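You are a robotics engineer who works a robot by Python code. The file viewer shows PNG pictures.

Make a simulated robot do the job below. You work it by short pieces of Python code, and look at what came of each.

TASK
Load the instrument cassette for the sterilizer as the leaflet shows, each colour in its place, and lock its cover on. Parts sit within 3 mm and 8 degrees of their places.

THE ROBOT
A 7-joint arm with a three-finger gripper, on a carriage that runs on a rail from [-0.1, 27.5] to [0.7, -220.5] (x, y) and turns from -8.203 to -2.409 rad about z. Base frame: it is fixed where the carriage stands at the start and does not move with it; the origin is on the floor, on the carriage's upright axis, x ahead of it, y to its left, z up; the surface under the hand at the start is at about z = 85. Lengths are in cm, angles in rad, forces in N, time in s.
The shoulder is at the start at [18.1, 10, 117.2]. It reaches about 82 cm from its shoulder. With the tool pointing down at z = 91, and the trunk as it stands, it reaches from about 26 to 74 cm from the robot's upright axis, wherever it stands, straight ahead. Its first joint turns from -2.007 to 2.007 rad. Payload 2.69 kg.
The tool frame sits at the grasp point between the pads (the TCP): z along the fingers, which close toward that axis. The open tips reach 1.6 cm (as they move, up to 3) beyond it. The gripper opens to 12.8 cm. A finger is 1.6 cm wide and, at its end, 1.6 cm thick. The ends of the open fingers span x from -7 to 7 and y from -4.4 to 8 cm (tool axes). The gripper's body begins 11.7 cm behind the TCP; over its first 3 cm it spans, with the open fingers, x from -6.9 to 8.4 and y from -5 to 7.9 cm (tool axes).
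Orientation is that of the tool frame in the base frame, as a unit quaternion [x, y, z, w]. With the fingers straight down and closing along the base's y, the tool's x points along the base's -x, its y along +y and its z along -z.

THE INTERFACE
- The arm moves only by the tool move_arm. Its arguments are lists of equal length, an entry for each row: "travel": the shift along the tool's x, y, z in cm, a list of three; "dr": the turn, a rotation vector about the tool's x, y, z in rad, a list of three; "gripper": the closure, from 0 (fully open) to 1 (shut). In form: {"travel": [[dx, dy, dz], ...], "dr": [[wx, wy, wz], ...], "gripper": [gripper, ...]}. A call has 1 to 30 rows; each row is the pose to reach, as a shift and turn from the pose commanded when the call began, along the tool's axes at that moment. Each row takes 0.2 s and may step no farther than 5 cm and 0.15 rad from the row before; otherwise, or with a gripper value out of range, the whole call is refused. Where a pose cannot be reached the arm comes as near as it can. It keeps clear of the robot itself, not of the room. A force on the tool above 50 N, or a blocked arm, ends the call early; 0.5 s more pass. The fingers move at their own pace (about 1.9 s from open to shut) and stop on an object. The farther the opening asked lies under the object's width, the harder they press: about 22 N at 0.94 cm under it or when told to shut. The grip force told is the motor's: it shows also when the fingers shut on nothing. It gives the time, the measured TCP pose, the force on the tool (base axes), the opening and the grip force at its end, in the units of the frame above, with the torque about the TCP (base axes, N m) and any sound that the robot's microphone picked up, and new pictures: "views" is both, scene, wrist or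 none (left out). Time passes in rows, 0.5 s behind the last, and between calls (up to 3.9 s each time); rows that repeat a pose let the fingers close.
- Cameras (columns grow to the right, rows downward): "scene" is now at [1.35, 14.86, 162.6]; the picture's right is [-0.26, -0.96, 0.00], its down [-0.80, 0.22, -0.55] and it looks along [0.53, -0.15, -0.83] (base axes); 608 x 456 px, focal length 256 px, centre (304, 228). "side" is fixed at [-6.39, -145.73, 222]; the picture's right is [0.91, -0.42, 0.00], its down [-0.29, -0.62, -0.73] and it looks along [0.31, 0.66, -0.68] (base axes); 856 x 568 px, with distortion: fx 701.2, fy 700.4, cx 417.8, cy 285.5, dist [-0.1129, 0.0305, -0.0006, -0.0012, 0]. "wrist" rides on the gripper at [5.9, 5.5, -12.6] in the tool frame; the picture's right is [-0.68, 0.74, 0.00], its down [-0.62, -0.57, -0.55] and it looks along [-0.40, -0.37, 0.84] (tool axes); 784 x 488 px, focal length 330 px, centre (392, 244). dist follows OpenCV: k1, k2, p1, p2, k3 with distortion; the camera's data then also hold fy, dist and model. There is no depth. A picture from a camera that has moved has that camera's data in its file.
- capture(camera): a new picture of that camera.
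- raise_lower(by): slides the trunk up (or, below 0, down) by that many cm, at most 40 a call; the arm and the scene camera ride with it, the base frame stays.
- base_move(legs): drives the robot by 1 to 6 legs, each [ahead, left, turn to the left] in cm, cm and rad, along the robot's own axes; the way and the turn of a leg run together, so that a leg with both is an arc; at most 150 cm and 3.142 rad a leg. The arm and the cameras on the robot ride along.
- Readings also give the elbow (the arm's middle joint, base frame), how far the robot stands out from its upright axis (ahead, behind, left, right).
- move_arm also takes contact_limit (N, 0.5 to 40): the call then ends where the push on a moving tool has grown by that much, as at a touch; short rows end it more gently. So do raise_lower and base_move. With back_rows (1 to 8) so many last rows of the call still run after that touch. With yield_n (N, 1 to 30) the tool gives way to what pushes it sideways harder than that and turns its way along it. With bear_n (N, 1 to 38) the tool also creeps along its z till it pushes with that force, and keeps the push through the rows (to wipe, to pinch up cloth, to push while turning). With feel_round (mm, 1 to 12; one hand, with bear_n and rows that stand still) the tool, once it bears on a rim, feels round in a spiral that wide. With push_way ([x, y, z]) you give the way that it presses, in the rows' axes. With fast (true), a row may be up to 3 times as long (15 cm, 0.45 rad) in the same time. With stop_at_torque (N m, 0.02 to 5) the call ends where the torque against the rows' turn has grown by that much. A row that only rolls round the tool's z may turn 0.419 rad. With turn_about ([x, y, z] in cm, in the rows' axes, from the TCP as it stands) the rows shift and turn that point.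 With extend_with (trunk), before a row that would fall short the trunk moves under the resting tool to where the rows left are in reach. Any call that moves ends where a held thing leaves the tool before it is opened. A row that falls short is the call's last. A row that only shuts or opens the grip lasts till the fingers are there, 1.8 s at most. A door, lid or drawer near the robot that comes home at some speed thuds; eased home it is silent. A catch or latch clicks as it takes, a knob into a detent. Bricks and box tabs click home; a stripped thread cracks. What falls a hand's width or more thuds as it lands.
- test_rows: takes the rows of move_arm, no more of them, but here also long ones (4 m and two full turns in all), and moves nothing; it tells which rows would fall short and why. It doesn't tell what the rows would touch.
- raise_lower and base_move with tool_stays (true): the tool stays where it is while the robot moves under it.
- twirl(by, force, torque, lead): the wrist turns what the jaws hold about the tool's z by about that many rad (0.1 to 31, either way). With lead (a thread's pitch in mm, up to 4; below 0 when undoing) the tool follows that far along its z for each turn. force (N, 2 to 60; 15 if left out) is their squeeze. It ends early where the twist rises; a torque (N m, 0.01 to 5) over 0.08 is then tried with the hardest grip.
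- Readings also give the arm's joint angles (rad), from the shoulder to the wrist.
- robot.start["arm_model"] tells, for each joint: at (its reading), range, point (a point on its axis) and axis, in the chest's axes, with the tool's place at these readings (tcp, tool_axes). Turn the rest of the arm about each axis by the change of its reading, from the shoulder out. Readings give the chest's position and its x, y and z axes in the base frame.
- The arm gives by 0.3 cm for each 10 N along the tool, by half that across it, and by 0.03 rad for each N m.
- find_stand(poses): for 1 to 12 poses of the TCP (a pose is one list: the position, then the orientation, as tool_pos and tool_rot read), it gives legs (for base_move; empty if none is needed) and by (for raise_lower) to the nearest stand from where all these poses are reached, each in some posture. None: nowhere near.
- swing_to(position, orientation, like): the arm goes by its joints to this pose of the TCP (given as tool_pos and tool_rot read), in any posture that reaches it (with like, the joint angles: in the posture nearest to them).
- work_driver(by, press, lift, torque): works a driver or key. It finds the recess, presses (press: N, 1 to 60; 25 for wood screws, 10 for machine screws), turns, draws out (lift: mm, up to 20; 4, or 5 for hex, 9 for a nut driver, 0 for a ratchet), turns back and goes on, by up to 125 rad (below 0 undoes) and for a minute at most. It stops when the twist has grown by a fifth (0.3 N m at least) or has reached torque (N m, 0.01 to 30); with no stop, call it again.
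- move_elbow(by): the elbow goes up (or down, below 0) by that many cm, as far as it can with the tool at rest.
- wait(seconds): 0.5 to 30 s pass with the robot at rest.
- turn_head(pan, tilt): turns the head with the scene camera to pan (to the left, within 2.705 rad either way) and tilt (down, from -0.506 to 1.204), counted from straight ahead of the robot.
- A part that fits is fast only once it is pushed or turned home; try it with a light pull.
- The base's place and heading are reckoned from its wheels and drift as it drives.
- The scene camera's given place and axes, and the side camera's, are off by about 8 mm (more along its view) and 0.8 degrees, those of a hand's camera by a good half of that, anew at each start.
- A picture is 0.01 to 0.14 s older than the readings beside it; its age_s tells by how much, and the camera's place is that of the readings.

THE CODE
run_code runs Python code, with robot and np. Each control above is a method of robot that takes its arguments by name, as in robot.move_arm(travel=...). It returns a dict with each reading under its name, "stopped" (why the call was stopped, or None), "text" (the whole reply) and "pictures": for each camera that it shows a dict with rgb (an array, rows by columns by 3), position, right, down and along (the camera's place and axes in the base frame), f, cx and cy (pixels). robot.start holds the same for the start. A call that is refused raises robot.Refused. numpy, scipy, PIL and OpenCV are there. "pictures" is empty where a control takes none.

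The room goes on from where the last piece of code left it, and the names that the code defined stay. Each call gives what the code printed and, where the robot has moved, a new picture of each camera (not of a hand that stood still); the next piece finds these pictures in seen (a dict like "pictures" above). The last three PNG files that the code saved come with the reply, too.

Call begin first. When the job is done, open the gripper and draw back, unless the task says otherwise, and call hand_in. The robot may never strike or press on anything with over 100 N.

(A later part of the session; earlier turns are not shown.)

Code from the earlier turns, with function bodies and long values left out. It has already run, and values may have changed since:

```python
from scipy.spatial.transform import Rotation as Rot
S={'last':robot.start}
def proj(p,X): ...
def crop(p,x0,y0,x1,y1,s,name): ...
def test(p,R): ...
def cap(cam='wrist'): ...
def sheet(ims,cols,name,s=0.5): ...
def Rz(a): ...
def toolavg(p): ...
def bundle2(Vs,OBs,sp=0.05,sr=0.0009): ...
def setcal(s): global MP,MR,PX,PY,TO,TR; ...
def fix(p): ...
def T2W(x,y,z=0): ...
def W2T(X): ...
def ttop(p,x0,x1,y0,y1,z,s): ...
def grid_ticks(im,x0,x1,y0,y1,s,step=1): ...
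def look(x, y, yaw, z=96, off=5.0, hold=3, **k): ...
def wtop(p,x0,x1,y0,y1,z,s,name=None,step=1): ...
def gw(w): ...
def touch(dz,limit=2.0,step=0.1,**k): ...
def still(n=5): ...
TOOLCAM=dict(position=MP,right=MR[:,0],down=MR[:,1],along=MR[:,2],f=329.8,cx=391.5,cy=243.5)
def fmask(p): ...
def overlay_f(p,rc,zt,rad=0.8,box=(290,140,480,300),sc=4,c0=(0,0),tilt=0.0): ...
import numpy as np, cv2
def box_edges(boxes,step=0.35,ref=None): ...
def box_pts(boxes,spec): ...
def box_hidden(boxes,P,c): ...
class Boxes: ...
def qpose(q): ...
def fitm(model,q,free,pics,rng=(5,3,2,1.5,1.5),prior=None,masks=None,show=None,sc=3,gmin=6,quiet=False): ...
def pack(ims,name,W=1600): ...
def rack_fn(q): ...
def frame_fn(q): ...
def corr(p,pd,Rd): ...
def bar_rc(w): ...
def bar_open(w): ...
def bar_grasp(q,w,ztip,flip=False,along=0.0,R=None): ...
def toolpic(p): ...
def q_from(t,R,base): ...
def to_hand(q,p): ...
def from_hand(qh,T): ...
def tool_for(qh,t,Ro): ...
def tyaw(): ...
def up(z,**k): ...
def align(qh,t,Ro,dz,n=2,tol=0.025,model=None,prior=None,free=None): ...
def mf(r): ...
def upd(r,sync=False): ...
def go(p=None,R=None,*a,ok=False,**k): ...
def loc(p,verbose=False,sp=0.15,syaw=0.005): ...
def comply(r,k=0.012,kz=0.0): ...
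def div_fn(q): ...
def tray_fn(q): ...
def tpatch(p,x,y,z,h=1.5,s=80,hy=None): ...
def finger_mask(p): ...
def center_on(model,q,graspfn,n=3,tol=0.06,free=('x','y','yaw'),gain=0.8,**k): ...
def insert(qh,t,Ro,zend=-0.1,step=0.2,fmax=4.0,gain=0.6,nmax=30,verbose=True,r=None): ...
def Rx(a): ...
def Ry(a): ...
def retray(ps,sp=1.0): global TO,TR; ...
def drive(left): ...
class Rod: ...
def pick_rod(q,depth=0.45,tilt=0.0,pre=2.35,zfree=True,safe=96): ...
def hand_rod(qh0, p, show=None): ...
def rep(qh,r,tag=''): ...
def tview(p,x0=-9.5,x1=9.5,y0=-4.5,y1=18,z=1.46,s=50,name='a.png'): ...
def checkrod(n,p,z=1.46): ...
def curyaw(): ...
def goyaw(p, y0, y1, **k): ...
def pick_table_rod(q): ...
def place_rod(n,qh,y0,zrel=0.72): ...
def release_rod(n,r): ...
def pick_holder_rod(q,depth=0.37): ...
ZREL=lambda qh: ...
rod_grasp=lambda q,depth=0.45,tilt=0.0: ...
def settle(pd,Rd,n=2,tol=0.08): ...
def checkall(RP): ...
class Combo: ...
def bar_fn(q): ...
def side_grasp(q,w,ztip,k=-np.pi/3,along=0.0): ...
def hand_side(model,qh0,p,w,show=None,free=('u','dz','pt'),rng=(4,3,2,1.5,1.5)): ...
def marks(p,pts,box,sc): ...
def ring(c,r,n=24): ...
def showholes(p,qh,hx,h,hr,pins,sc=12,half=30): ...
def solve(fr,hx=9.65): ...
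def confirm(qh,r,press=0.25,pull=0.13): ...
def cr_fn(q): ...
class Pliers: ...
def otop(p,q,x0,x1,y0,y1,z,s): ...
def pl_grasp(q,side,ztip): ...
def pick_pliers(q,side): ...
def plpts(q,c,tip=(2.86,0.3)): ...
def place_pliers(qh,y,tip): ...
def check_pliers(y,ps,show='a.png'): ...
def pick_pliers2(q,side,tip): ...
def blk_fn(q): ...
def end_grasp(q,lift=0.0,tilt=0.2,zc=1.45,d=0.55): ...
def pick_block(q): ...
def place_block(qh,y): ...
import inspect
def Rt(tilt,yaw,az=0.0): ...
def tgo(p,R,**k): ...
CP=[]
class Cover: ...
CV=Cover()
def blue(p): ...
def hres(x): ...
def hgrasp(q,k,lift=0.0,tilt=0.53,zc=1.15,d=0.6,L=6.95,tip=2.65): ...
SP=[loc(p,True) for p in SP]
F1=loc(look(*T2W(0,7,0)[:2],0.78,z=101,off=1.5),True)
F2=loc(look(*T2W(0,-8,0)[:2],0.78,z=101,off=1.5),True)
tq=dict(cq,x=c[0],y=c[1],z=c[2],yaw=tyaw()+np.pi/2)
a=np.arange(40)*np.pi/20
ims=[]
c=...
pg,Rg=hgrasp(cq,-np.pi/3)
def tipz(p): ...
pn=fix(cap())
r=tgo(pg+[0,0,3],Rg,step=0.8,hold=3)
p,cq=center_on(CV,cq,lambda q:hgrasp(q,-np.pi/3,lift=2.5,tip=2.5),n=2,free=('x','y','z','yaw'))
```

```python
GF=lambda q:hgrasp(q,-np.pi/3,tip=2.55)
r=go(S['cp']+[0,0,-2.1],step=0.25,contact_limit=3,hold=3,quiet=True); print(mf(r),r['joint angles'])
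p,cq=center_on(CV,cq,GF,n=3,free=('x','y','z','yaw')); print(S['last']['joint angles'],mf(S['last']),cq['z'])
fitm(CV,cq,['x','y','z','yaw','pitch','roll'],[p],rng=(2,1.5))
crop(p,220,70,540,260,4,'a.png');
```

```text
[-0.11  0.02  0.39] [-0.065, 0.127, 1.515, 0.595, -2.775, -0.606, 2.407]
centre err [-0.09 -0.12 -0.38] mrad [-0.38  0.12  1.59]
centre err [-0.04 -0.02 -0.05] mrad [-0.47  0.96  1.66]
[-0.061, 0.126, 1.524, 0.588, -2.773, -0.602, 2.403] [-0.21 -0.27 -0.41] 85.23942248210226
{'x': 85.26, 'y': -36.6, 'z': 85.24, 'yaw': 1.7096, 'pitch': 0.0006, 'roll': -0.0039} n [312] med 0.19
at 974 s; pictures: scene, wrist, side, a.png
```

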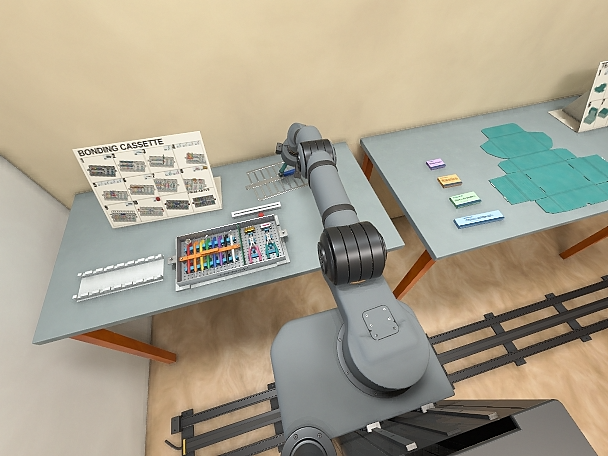

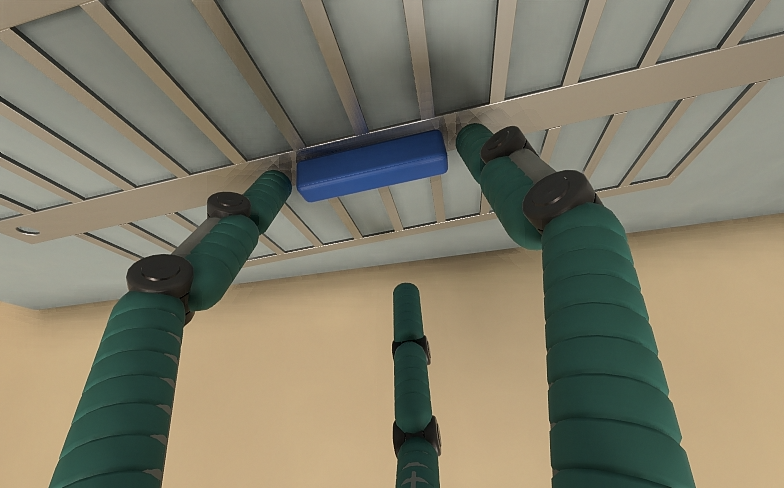

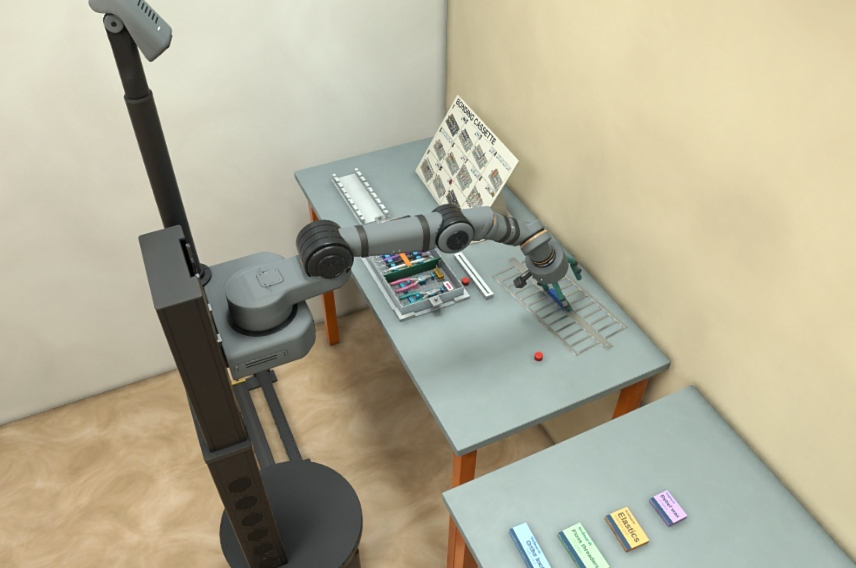

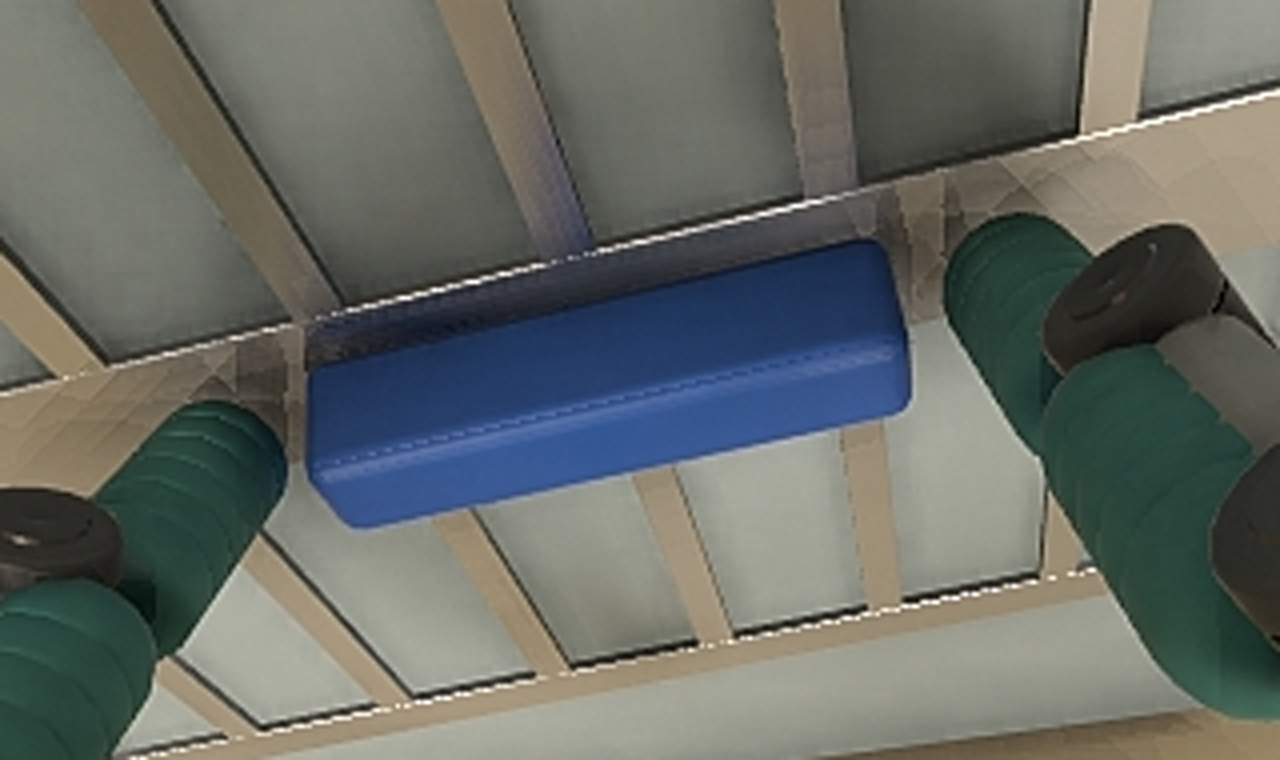

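```python
r=go(g=gw(8.7),hold=2,quiet=True); print(r['gripper_width'],r['finger_force'],mf(r))
r=go(g=gw(7.9),hold=3,quiet=True); print(r['gripper_width'],r['finger_force'],mf(r))
r=go(g=gw(7.3),hold=4,quiet=True); print(r['gripper_width'],r['finger_force'],mf(r),r['ft_torque'])
p=fix(cap()); p['w']=min(p['w'],7.99)
c2=fitm(CV,cq,['x','y','z','yaw','pitch','roll'],[p],rng=(3,2,1.5)); qh=to_hand(c2,p); print({k:round(qh[k],4) for k in('x','y','z','yaw','pitch','roll')})
crop(p,220,70,540,260,4,'a.png');
```

```text
8.73 0.1 [-0.04  0.05  0.19]
8.3 7.5 [-0.32  0.15 -0.08]
8.3 20.5 [-0.52  0.01  0.35] [-0.18, -0.07, -0.19]
{'x': 85.26, 'y': -36.6, 'z': 85.23, 'yaw': 1.7098, 'pitch': 0.0016, 'roll': -0.0038} n [320] med 0.17
{'x': np.float64(-2.677), 'y': np.float64(1.5368), 'z': np.float64(-2.9871), 'yaw': np.float64(1.0492), 'pitch': np.float64(-0.0003), 'roll': np.float64(0.5258)}
at 978 s; pictures: scene, wrist, side, a.png
```

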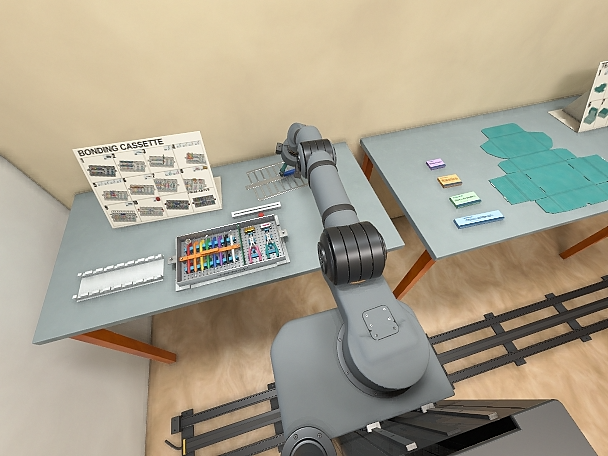

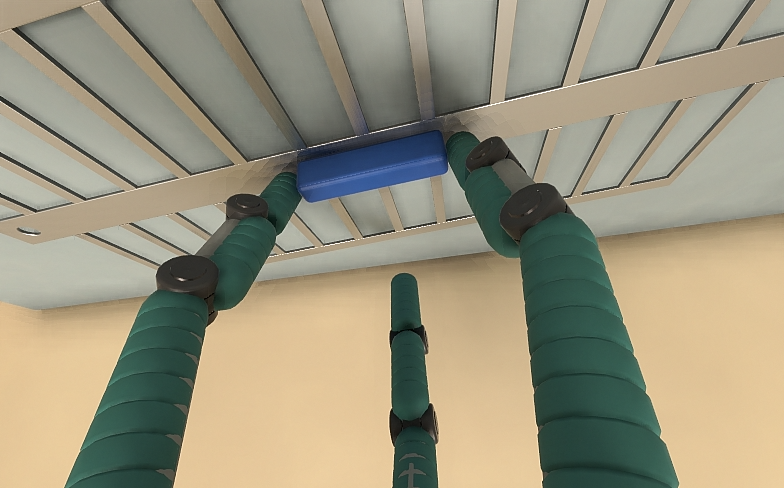

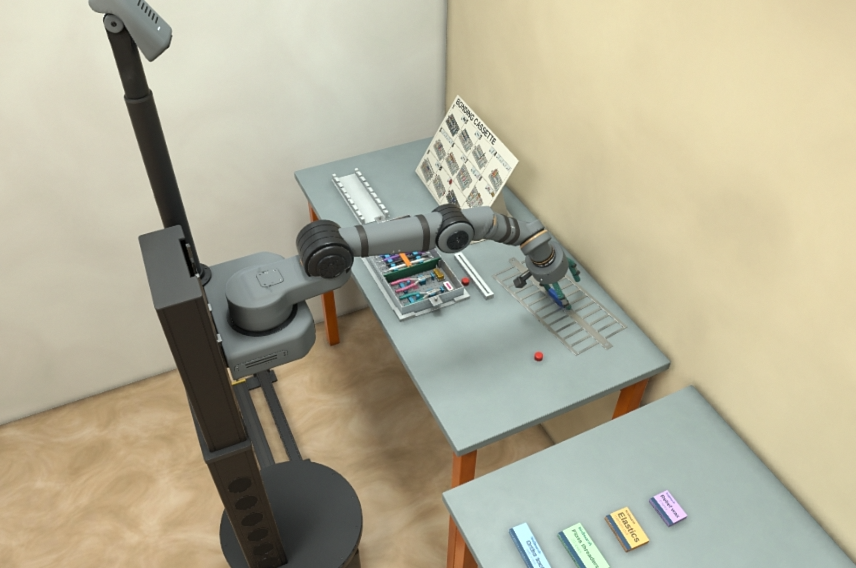

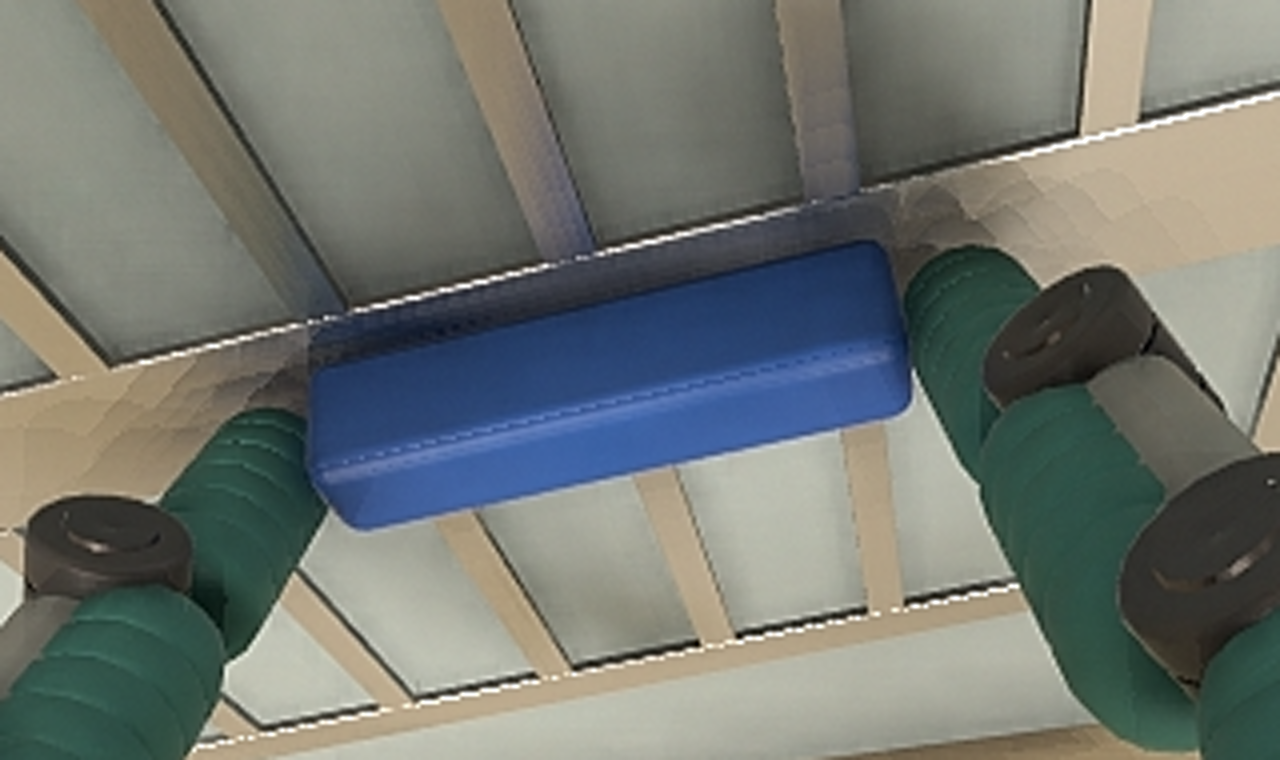

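```python
def inhand(qh,p=None,show=None,rng=(3,2,1.5)):
    p=p or fix(cap()); tp=toolpic(p); tp['w']=7.99
    q=fitm(CV,qh,['x','y','z','yaw','pitch','roll'],[tp],rng=rng,show=show,sc=2)
    w=from_hand(q,p['T']); print('   world',qpose(w)[0],'ypr',np.round([w['yaw'],w['pitch'],w['roll']],4).tolist()); return q
qh0=dict(qh)
for dz in (0.5,0.7):
    r=go(S['cp']+[0,0,dz],step=0.15,hold=4,quiet=True); print(r['gripper_width'],r['finger_force'],mf(r),r['ft_torque']); qh=inhand(qh)
r=robot.wait(seconds=2); print(r['mean force'] if 'mean force' in r else r['force']); qh=inhand(qh,show='a.png')
```

```text
8.3 21.1 [-0.04 -0.05 -3.58] [0.01, -0.03, 0.03]
{'x': -2.68, 'y': 1.54, 'z': -2.99, 'yaw': 1.049, 'pitch': -0.0003, 'roll': 0.5267} n [319] med 0.16
   world [ 85.17 -36.62  85.57] ypr [1.7105, 0.0007, -0.0035]
8.3 21.2 [-0.04  0.01 -3.74] [0.04, -0.02, 0.02]
{'x': -2.67, 'y': 1.53, 'z': -2.99, 'yaw': 1.0491, 'pitch': -0.0005, 'roll': 0.5274} n [324] med 0.24
   world [ 85.21 -36.58  86.42] ypr [1.7115, -0.0007, -0.003]
[-0.09, -0.2, -3.44]
{'x': -2.67, 'y': 1.53, 'z': -2.99, 'yaw': 1.0491, 'pitch': -0.0005, 'roll': 0.5275} n [323] med 0.23
   world [ 85.22 -36.58  86.42] ypr [1.7115, -0.0007, -0.003]
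at 983 s; pictures: scene, wrist, side, a.png
```

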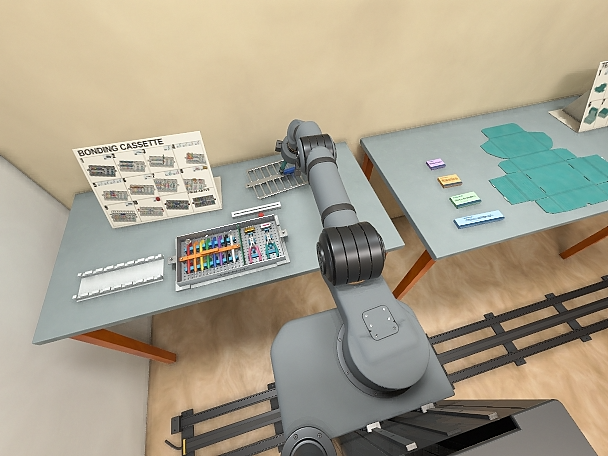

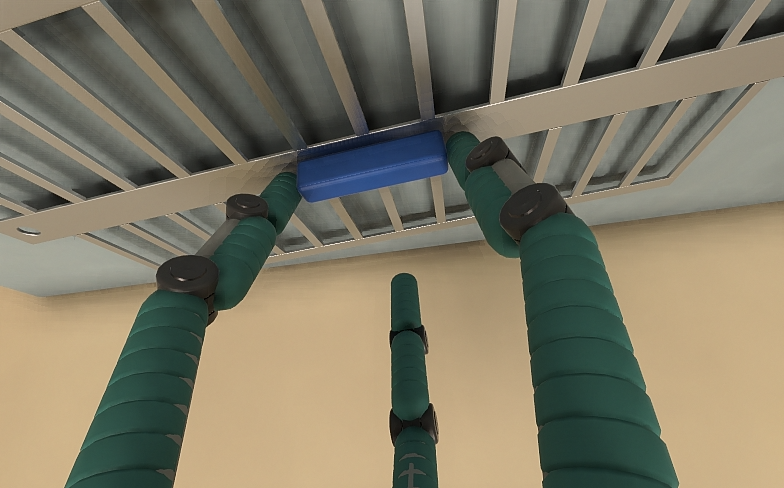

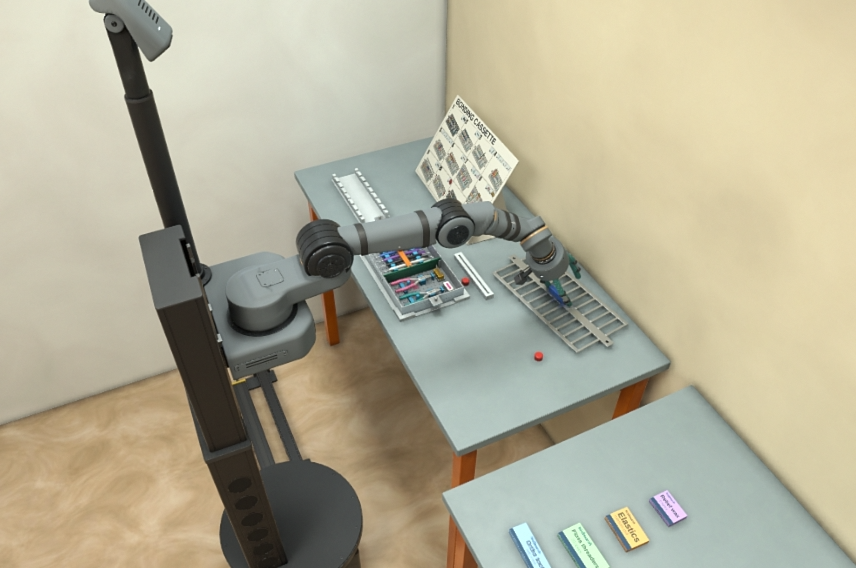

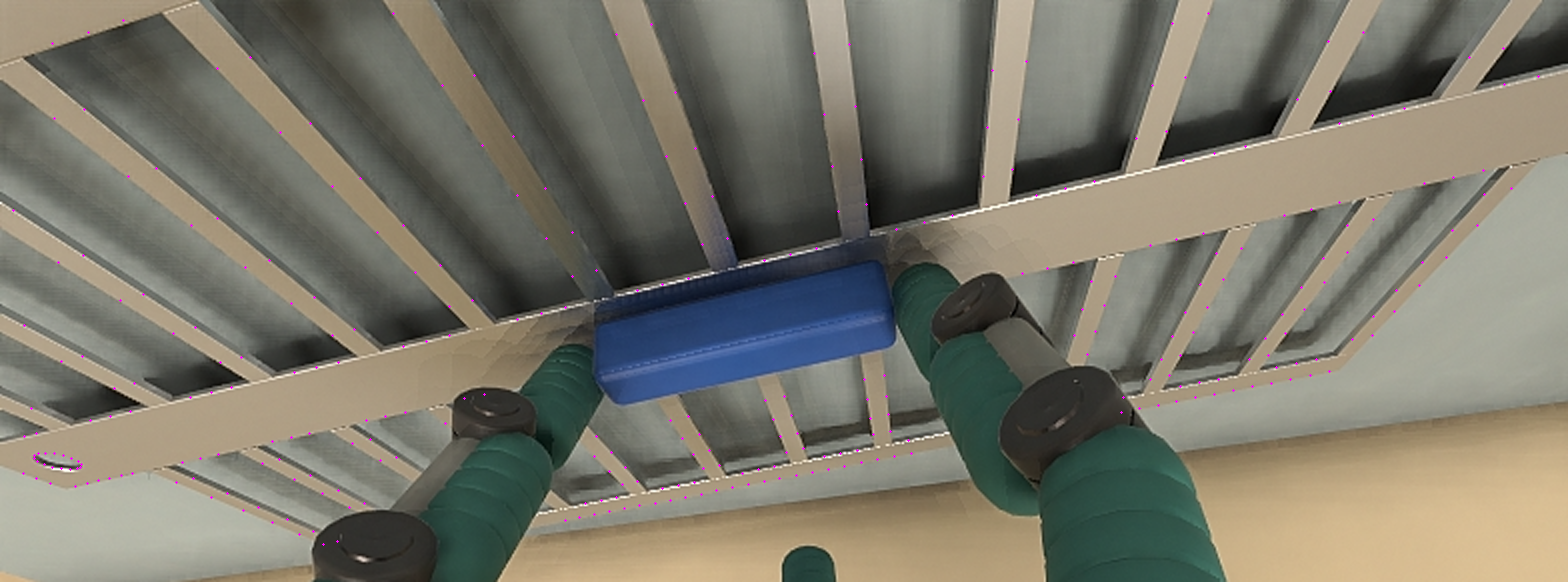

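```python
Ro=Rz(tyaw()+np.pi/2); t=T2W(0,0,3.9)
def carry(c,Rq,step=1.0,hold=2):
    pd,Rd=tool_for(qh,np.array(c,float),Rq); r=tgo(pd,Rd,step=step,ang=0.03,hold=hold); print(r['joint angles'],mf(r),r['gripper_width']); return r
carry([83,-36.6,91],Rz(1.7115),step=0.6)
carry([72,-36,94],Rz(1.66))
qh=inhand(qh)
carry([57,-22,94.5],Ro)
qh=inhand(qh)
carry(t+[0,0,4.5],Ro,hold=4)
p=loc(cap(),True); qh=inhand(qh,p,show='a.png')
```

```text
[-0.14, 0.234, 1.229, 1.011, -2.712, -0.464, 2.241] [-0.93 -0.14 -3.58] 8.3
[-0.403, 0.593, 0.873, 1.731, -1.728, -0.169, 1.042] [-0.04  0.05 -3.24] 8.3
{'x': -2.66, 'y': 1.53, 'z': -3.0, 'yaw': 1.0489, 'pitch': -0.0005, 'roll': 0.526} n [324] med 0.26
   world [ 71.93 -36.05  94.05] ypr [1.6615, 0.0001, 0.0005]
[-1.599, 1.644, 0.846, 1.777, -1.29, -0.026, 0.733] [ 0.   -0.04 -3.42] 8.3
{'x': -2.67, 'y': 1.53, 'z': -3.0, 'yaw': 1.0484, 'pitch': -0.0012, 'roll': 0.5258} n [320] med 0.24
   world [ 57.16 -22.11  94.41] ypr [1.5737, 0.0041, -0.0003]
[-1.874, 1.511, 0.913, 1.641, -1.164, 0.232, 0.826] [-0.16  0.07 -3.44] 8.3
loc n 10 d [-0.    0.01 -0.1 ] [ 0.54 -0.07 -1.22] rms 0.13
{'x': -2.66, 'y': 1.53, 'z': -3.0, 'yaw': 1.0486, 'pitch': -0.0006, 'roll': 0.5259} n [319] med 0.27
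   world [52.64 -6.45 93.81] ypr [1.5719, 0.0042, -0.0005]
at 998 s; pictures: scene, wrist, side, a.png
```

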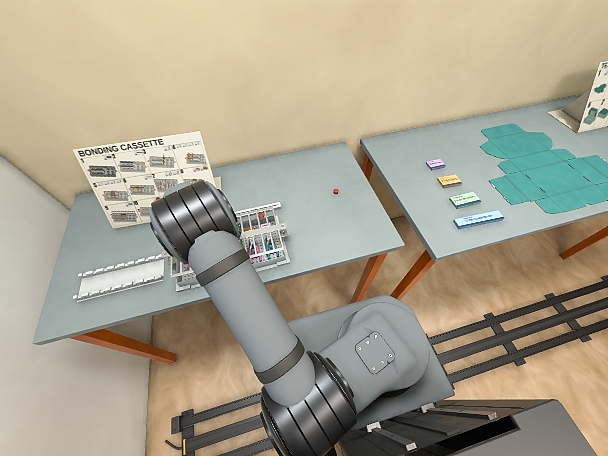

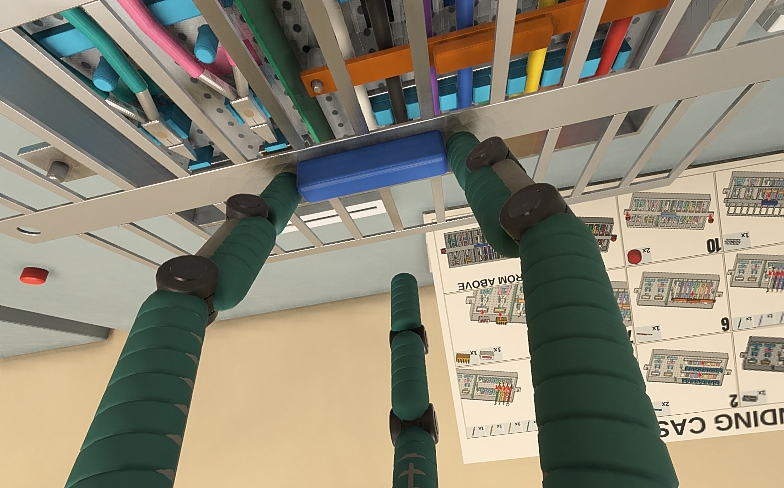

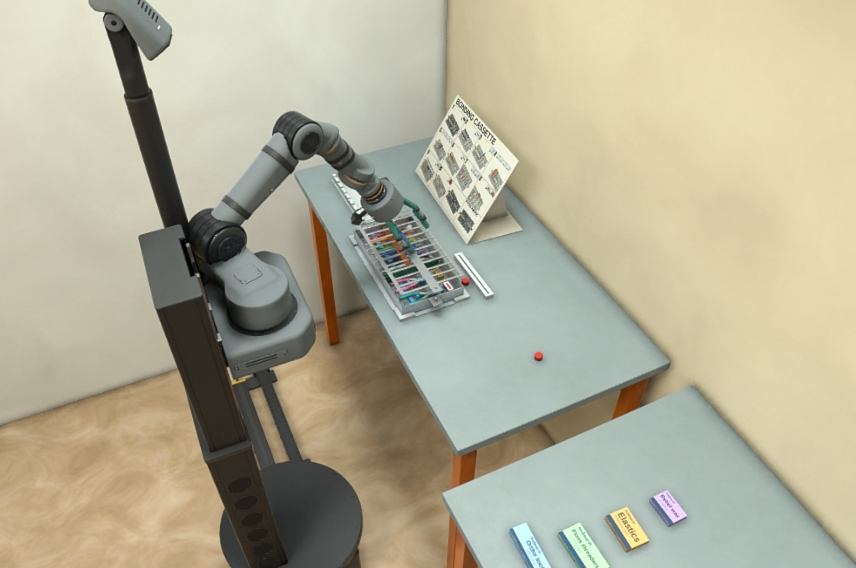

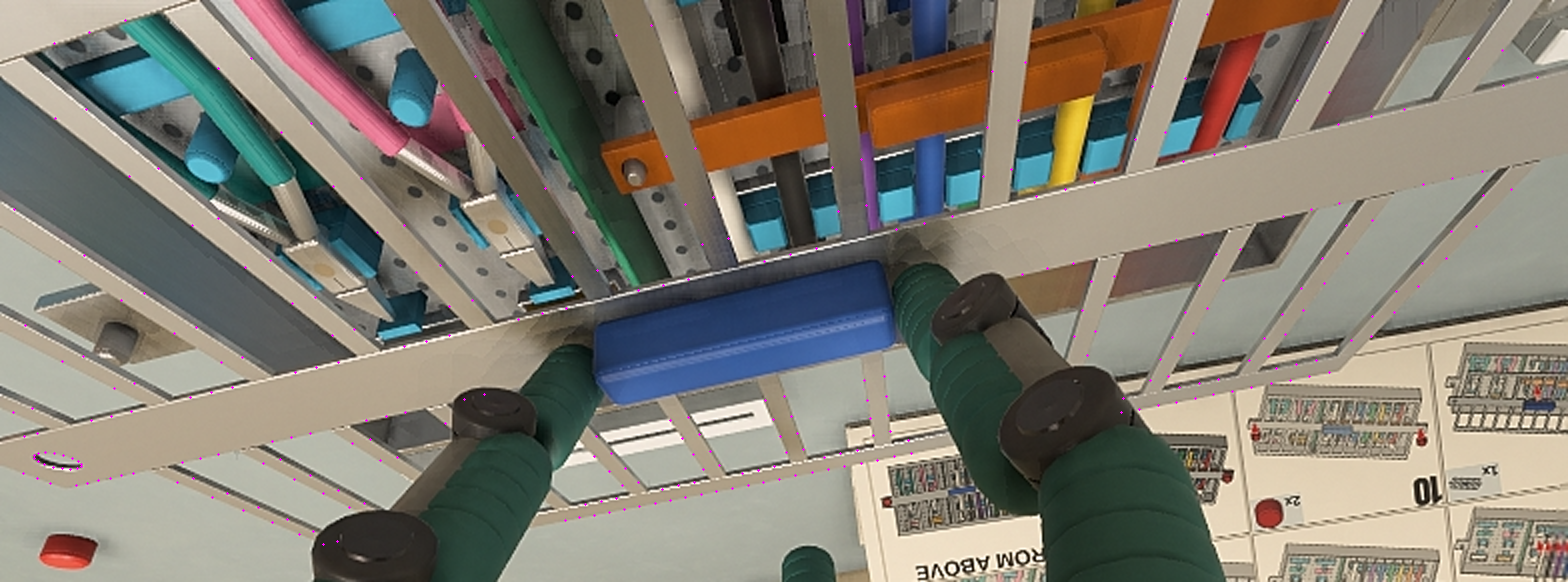

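```python
def holes(qh,p,tag=''):
    w=from_hand(qh,p['T']); tt,R=qpose(w); H=W2T(np.array([[19.586,0,0],[-19.586,0,0]])@R.T+tt)-[[0,19.586,0],[0,-19.586,0]]
    print(tag,'left',H[0],'right',H[1],'roll %.4f'%w['roll'],'n',len(p['ob'][0]) if 'ob' in p else 0,'d',(p['d'][:3].round(2),round(p['d'][5]*1000,1)) if 'ob' in p else ''); return H
def studview(p,name='a.png'):
    a=np.arange(24)*np.pi/12; w=from_hand(qh,p['T']); tt,R=qpose(w)
    pts=[(np.array([T2W(r_*np.cos(b),-19.55+r_*np.sin(b),z) for b in a]),c) for z,r_,c in((3.75,.39,(255,0,255)),(4.85,.27,(0,255,0)))]
    pts.append((np.c_[-19.586+.46*np.cos(a),.46*np.sin(a),0*a]@R.T+tt,(255,255,0)))
    im=marks(p,pts,(0,180,100,255),8); im0=marks(p,[],(0,180,100,255),8); pack([im,im0],name)
r=go(S['cp']+[0,0,-2.5],step=0.4,contact_limit=3,hold=3,quiet=True); print(r['joint angles'],mf(r))
for i in range(2):
    p=loc(cap()); holes(qh,p); pd,Rd=tool_for(qh,t+[0,0,1.7],Ro)
    r=go(*corr(p,pd,Rd),step=0.3,hold=4,quiet=True)
p=loc(cap()); holes(qh,p); holes(qh,fix(p),'raw'); qh=inhand(qh,p); studview(p); print(r['joint angles'],mf(r))
```

```text
[-1.941, 1.576, 1.007, 1.555, -1.204, 0.229, 0.869] [ 0.13  0.23 -3.49]
loc: few dots 8
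 left [0.04 0.05 5.74] right [-0.02  0.05  5.92] roll -0.0003 n 0 d 
 left [ 0.07 -0.08  5.72] right [ 0.01 -0.08  5.58] roll -0.0031 n 10 d (array([-0.05,  0.01, -0.02]), np.float64(0.8))
loc: few dots 9
 left [0.05 0.01 5.55] right [0.22 0.01 5.53] roll 0.0035 n 0 d 
raw left [0.05 0.01 5.55] right [0.22 0.01 5.53] roll 0.0035 n 0 d 
{'x': -2.66, 'y': 1.52, 'z': -3.0, 'yaw': 1.0483, 'pitch': -0.0006, 'roll': 0.5257} n [319] med 0.30
   world [52.81 -6.38 90.97] ypr [1.5791, -0.0007, 0.0032]
[-1.936, 1.576, 1.011, 1.555, -1.204, 0.216, 0.867] [-0.21  0.03 -3.57]
at 1002 s; pictures: scene, wrist, side, a.png
```

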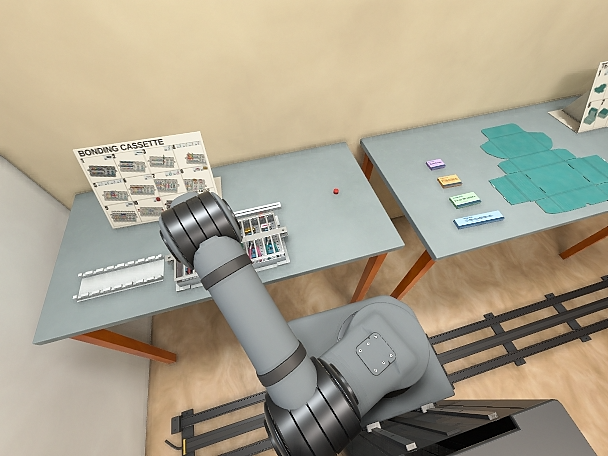

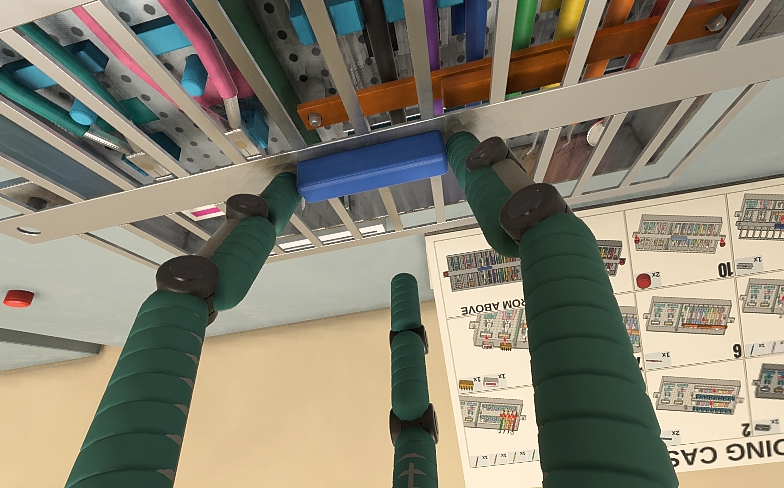

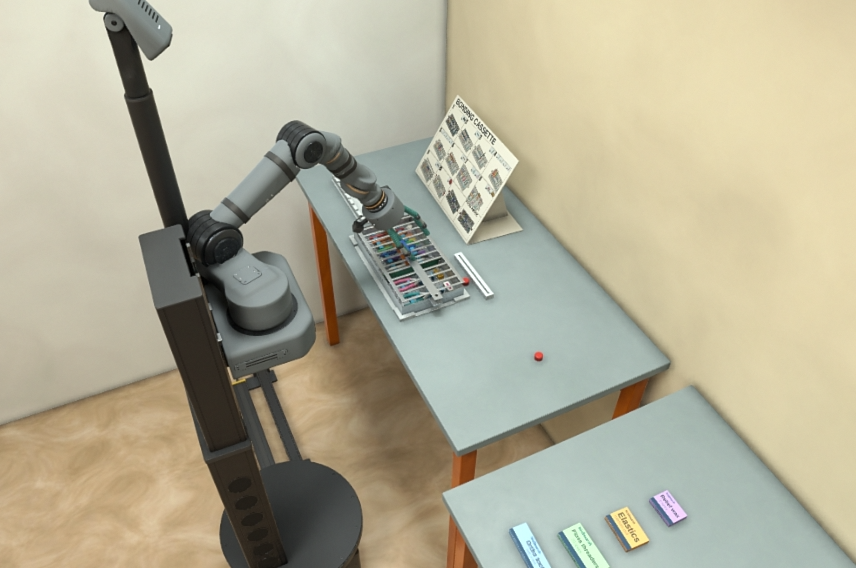

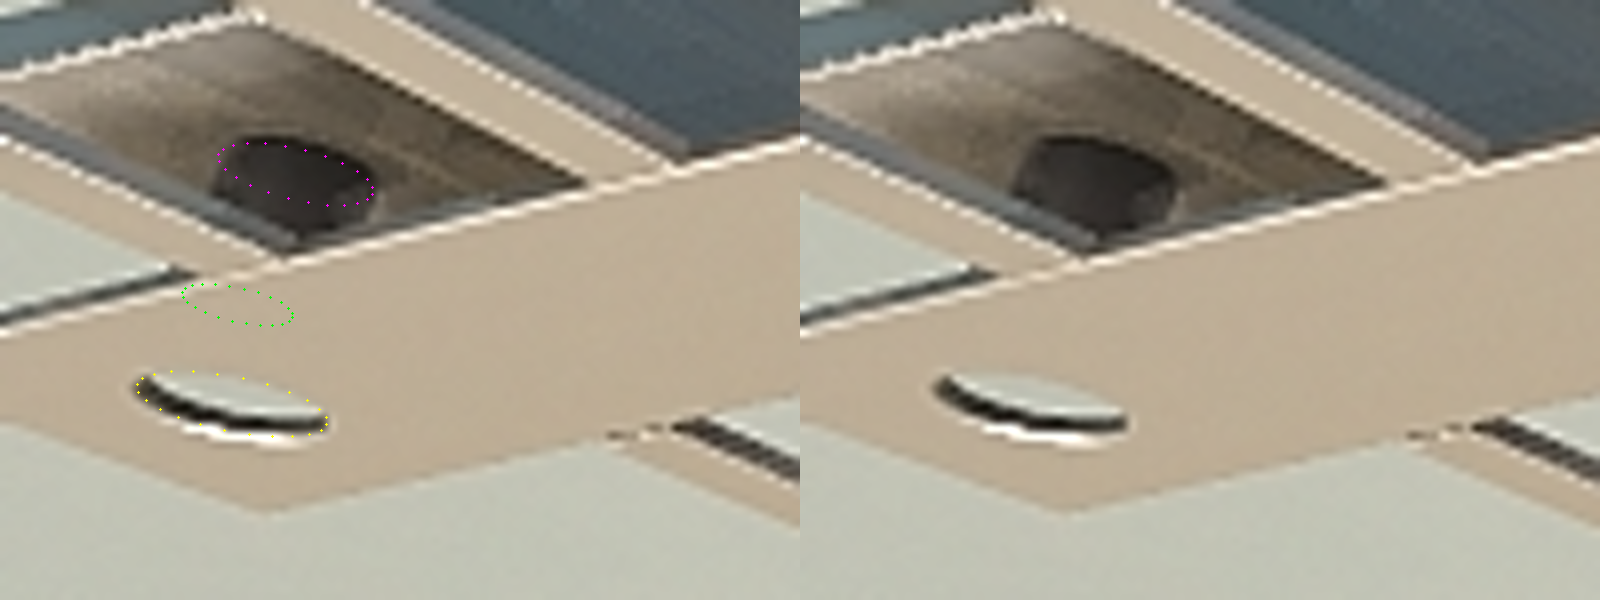

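```python
src=inspect.getsource(loc).replace('def loc(','def loc2(').replace('dots(p,TO[2],','dots(p,TO[2],thr=0.62,').replace('ok.sum()<10','ok.sum()<6').replace('0.12 if it==0 else 0.05','0.1 if it==0 else 0.06')
exec(src)
def trim(p,zt,gain=0.5):
    pd,Rd=tool_for(qh,T2W(0,0,zt),Ro); b,R=p['T']; e=pd-b; er=Rot.from_matrix(Rd@R.T).as_rotvec()
    # turn about the cover's centre
    c=qpose(from_hand(qh,p['T']))[0]; ec=T2W(0,0,zt)-c; er=er*(np.abs(er)>[0.0025,0.004,0.0015])*gain; dR=Rot.from_rotvec(er).as_matrix()
    d=np.r_[ec[:2]*gain*(np.abs(ec[:2])>0.025),0]+(dR-np.eye(3))@(b-c)
    return d,dR
p=loc2(cap(),True); holes(qh,p)
for i in range(4):
    d,dR=trim(p,5.2); r=go(S['cp']+d+[0,0,-0.07],dR@S['cR'],hold=4,quiet=True); p=loc2(cap()); H=holes(qh,p); print('    ',mf(r),r['ft_torque'])
studview(p)
```

```text
loc n 20 d [-0.09 -0.02  0.13] [ 0.8  -0.61  2.  ] rms 0.45
 left [-0.06  0.02  5.71] right [0.18 0.02 5.65] roll 0.0026 n 20 d (array([-0.09, -0.02,  0.13]), np.float64(2.0))
 left [-0.07  0.05  5.56] right [0.11 0.05 5.56] roll 0.0026 n 22 d (array([-0.03,  0.02,  0.04]), np.float64(-0.3))
     [-0.07 -0.04 -3.7 ] [0.0, -0.03, -0.01]
 left [0.04 0.02 5.44] right [-0.12  0.02  5.46] roll 0.0020 n 23 d (array([-0.04, -0.03,  0.04]), np.float64(1.0))
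     [-0.09 -0.09 -3.39] [0.01, -0.03, -0.03]
 left [0.1  0.03 5.33] right [-0.08  0.03  5.36] roll 0.0014 n 22 d (array([-0.01,  0.09,  0.06]), np.float64(-0.6))
     [-0.03  0.   -3.66] [0.02, -0.08, 0.01]
 left [-0.09 -0.02  5.32] right [ 0.08 -0.02  5.35] roll 0.0022 n 24 d (array([-0.01, -0.04,  0.09]), np.float64(1.5))
     [-0.2  -0.04 -3.5 ] [0.01, -0.07, 0.0]
at 1006 s; pictures: scene, wrist, side, a.png
```

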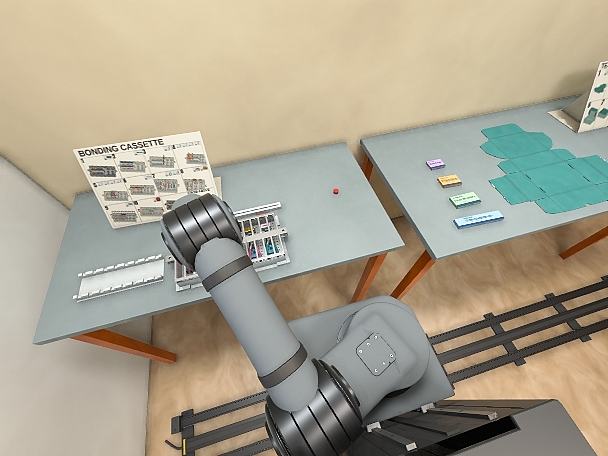

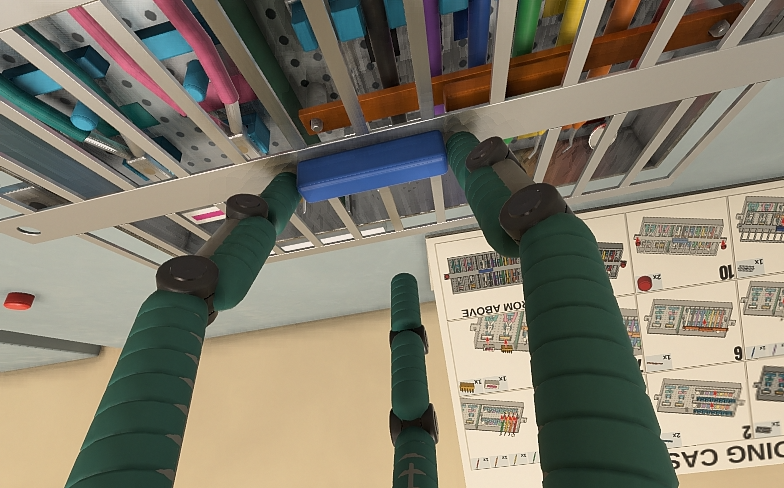

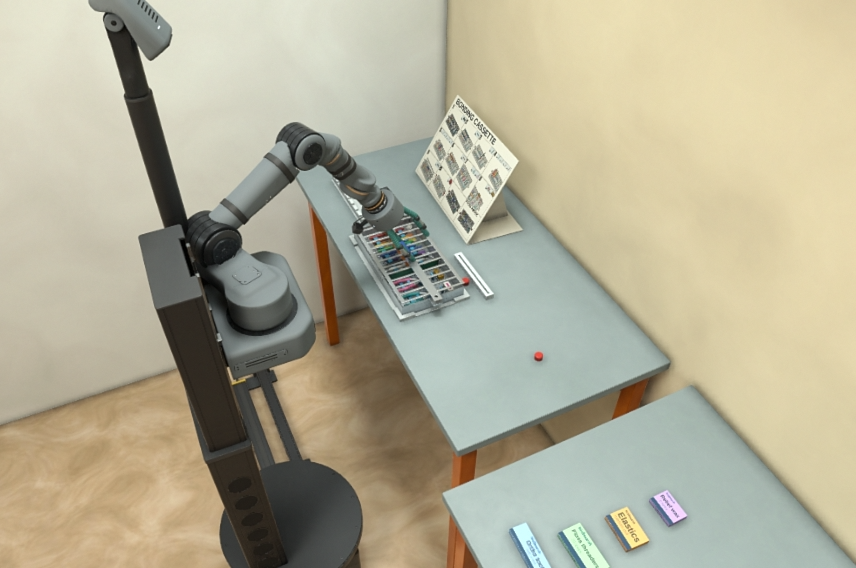

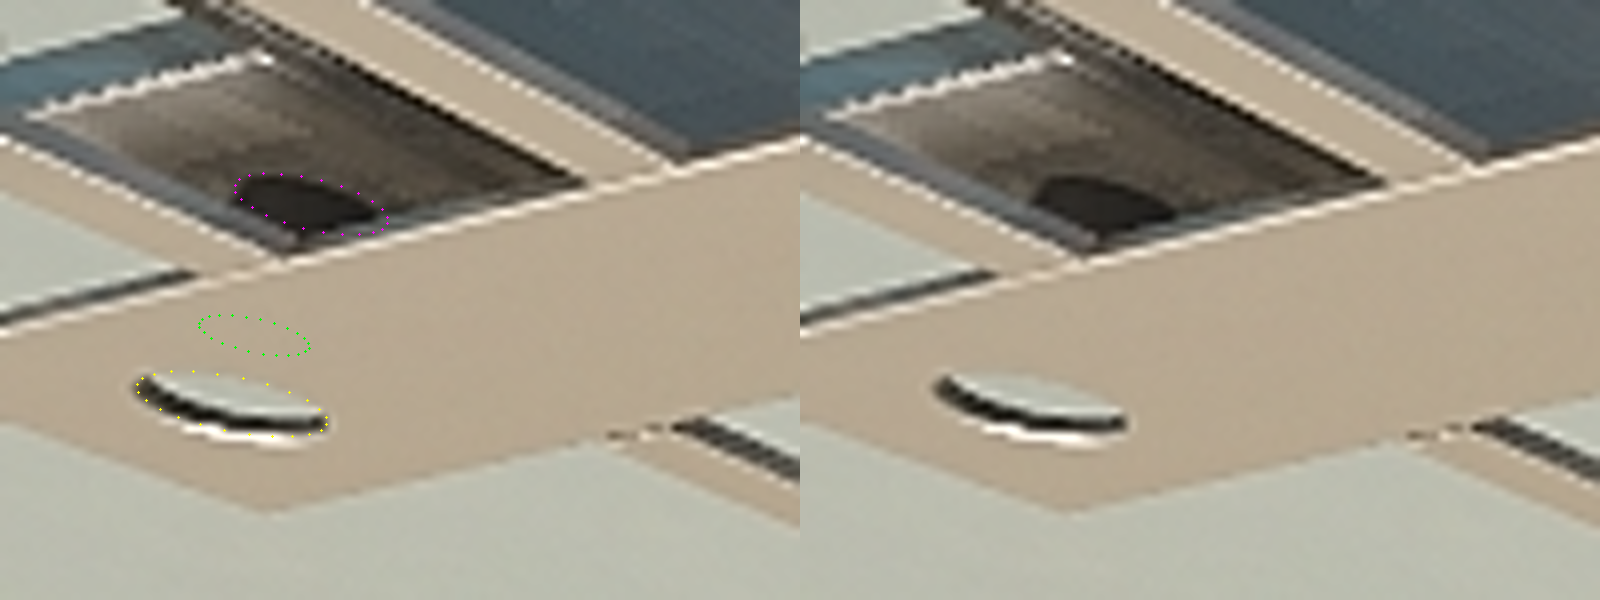

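```python
for i in range(20):
    H=holes(qh,p) if i==0 else H
    ec=-H.mean(0)[:2]; lat=np.r_[np.clip(ec*0.4*(np.abs(ec)>0.03),-.04,.04),0]
    r=go(S['cp']+lat+[0,0,-0.11],hold=4,quiet=True); p=loc2(cap()); H=holes(qh,p); F=mf(r); print('    ',F,r['ft_torque'],[l for l in r['text'].split('\n') if 'heard' in l])
    if F[2]>-1.5 or np.abs(r['ft_torque']).max()>0.3 or H[:,2].mean()<3.7: break
qh2=inhand(qh,p); studview(p)
```

```text
left [-0.09 -0.02  5.32] right [ 0.08 -0.02  5.35] roll 0.0022 n 24 d (array([-0.01, -0.04,  0.09]), np.float64(1.5))
 left [-0.19 -0.01  5.23] right [ 0.02 -0.01  5.17] roll 0.0017 n 24 d (array([-0.06, -0.1 ,  0.07]), np.float64(2.7))
     [ 0.17 -0.01 -3.49] [0.01, -0.04, -0.02] []
 left [-0.06  0.01  5.  ] right [0.09 0.01 5.03] roll 0.0018 n 24 d (array([-0.07,  0.03,  0.06]), np.float64(1.9))
     [-0.15  0.04 -3.27] [0.03, -0.06, -0.03] []
 left [-0.01  0.01  4.85] right [0.08 0.01 4.99] roll 0.0023 n 25 d (array([0.02, 0.07, 0.01]), np.float64(0.3))
     [ 0.07 -0.14 -3.05] [-0.05, -0.02, -0.06] []
 left [-0.03 -0.04  4.83] right [ 0.   -0.04  4.84] roll 0.0006 n 20 d (array([-0.05,  0.06,  0.05]), np.float64(1.0))
     [ 0.43 -0.29 -3.54] [0.02, -0.08, -0.1] []
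 left [-0.03 -0.02  4.73] right [ 0.06 -0.02  4.75] roll 0.0031 n 23 d (array([-0.  ,  0.04,  0.07]), np.float64(0.8))
     [-0.31  0.11 -3.81] [0.04, -0.01, -0.08] []
 left [ 0.02 -0.02  4.61] right [ 0.07 -0.02  4.65] roll 0.0033 n 22 d (array([-0.01,  0.1 ,  0.03]), np.float64(-0.0))
     [-0.61 -0.48 -3.63] [-0.05, 0.01, -0.1] []
 left [-0.06  0.03  4.55] right [0.06 0.03 4.55] roll 0.0018 n 22 d (array([ 0.01, -0.03,  0.12]), np.float64(1.4))
     [-0.05 -0.06 -3.52] [0.0, -0.02, -0.06] []
 left [-0.1  -0.03  4.5 ] right [-0.03 -0.03  4.42] roll 0.0002 n 20 d (array([-0.05,  0.  ,  0.07]), np.float64(1.4))
     [ 0.49 -0.03 -3.57] [0.02, -0.07, -0.16] []
 left [-0.07 -0.02  4.33] right [ 0.04 -0.02  4.34] roll 0.0018 n 20 d (array([-0.07,  0.05,  0.11]), np.float64(0.1))
     [-0.11  0.02 -3.77] [-0.01, 0.02, -0.06] []
 left [-0.09  0.02  4.24] right [0.07 0.02 4.19] roll 0.0015 n 20 d (array([-0.  , -0.  ,  0.05]), np.float64(1.5))
     [-0.25 -0.51 -3.25] [-0.01, -0.07, -0.06] []
 left [-0.    0.01  4.09] right [0.07 0.01 4.09] roll 0.0014 n 21 d (array([-0.02, -0.04,  0.1 ]), np.float64(1.7))
     [-0.56 -0.38 -3.62] [0.04, -0.03, -0.1] []
 left [-0.05  0.05  3.98] right [0.08 0.05 3.96] roll 0.0009 n 21 d (array([0.1 , 0.02, 0.05]), np.float64(0.3))
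     [ 0.35 -0.22 -3.57] [0.03, -0.08, -0.06] []
 left [-0.09  0.    4.  ] right [0.03 0.   3.92] roll 0.0015 n 20 d (array([0.02, 0.01, 0.06]), np.float64(0.8))
     [ 0.79 -0.07 -0.74] [0.25, 0.06, 0.03] []
{'x': -2.67, 'y': 1.52, 'z': -2.99, 'yaw': 1.0487, 'pitch': -0.0008, 'roll': 0.524} n [316] med 0.28
   world [52.63 -6.38 89.39] ypr [1.5783, -0.0019, -0.0002]
at 1021 s; pictures: scene, wrist, side, a.png
```

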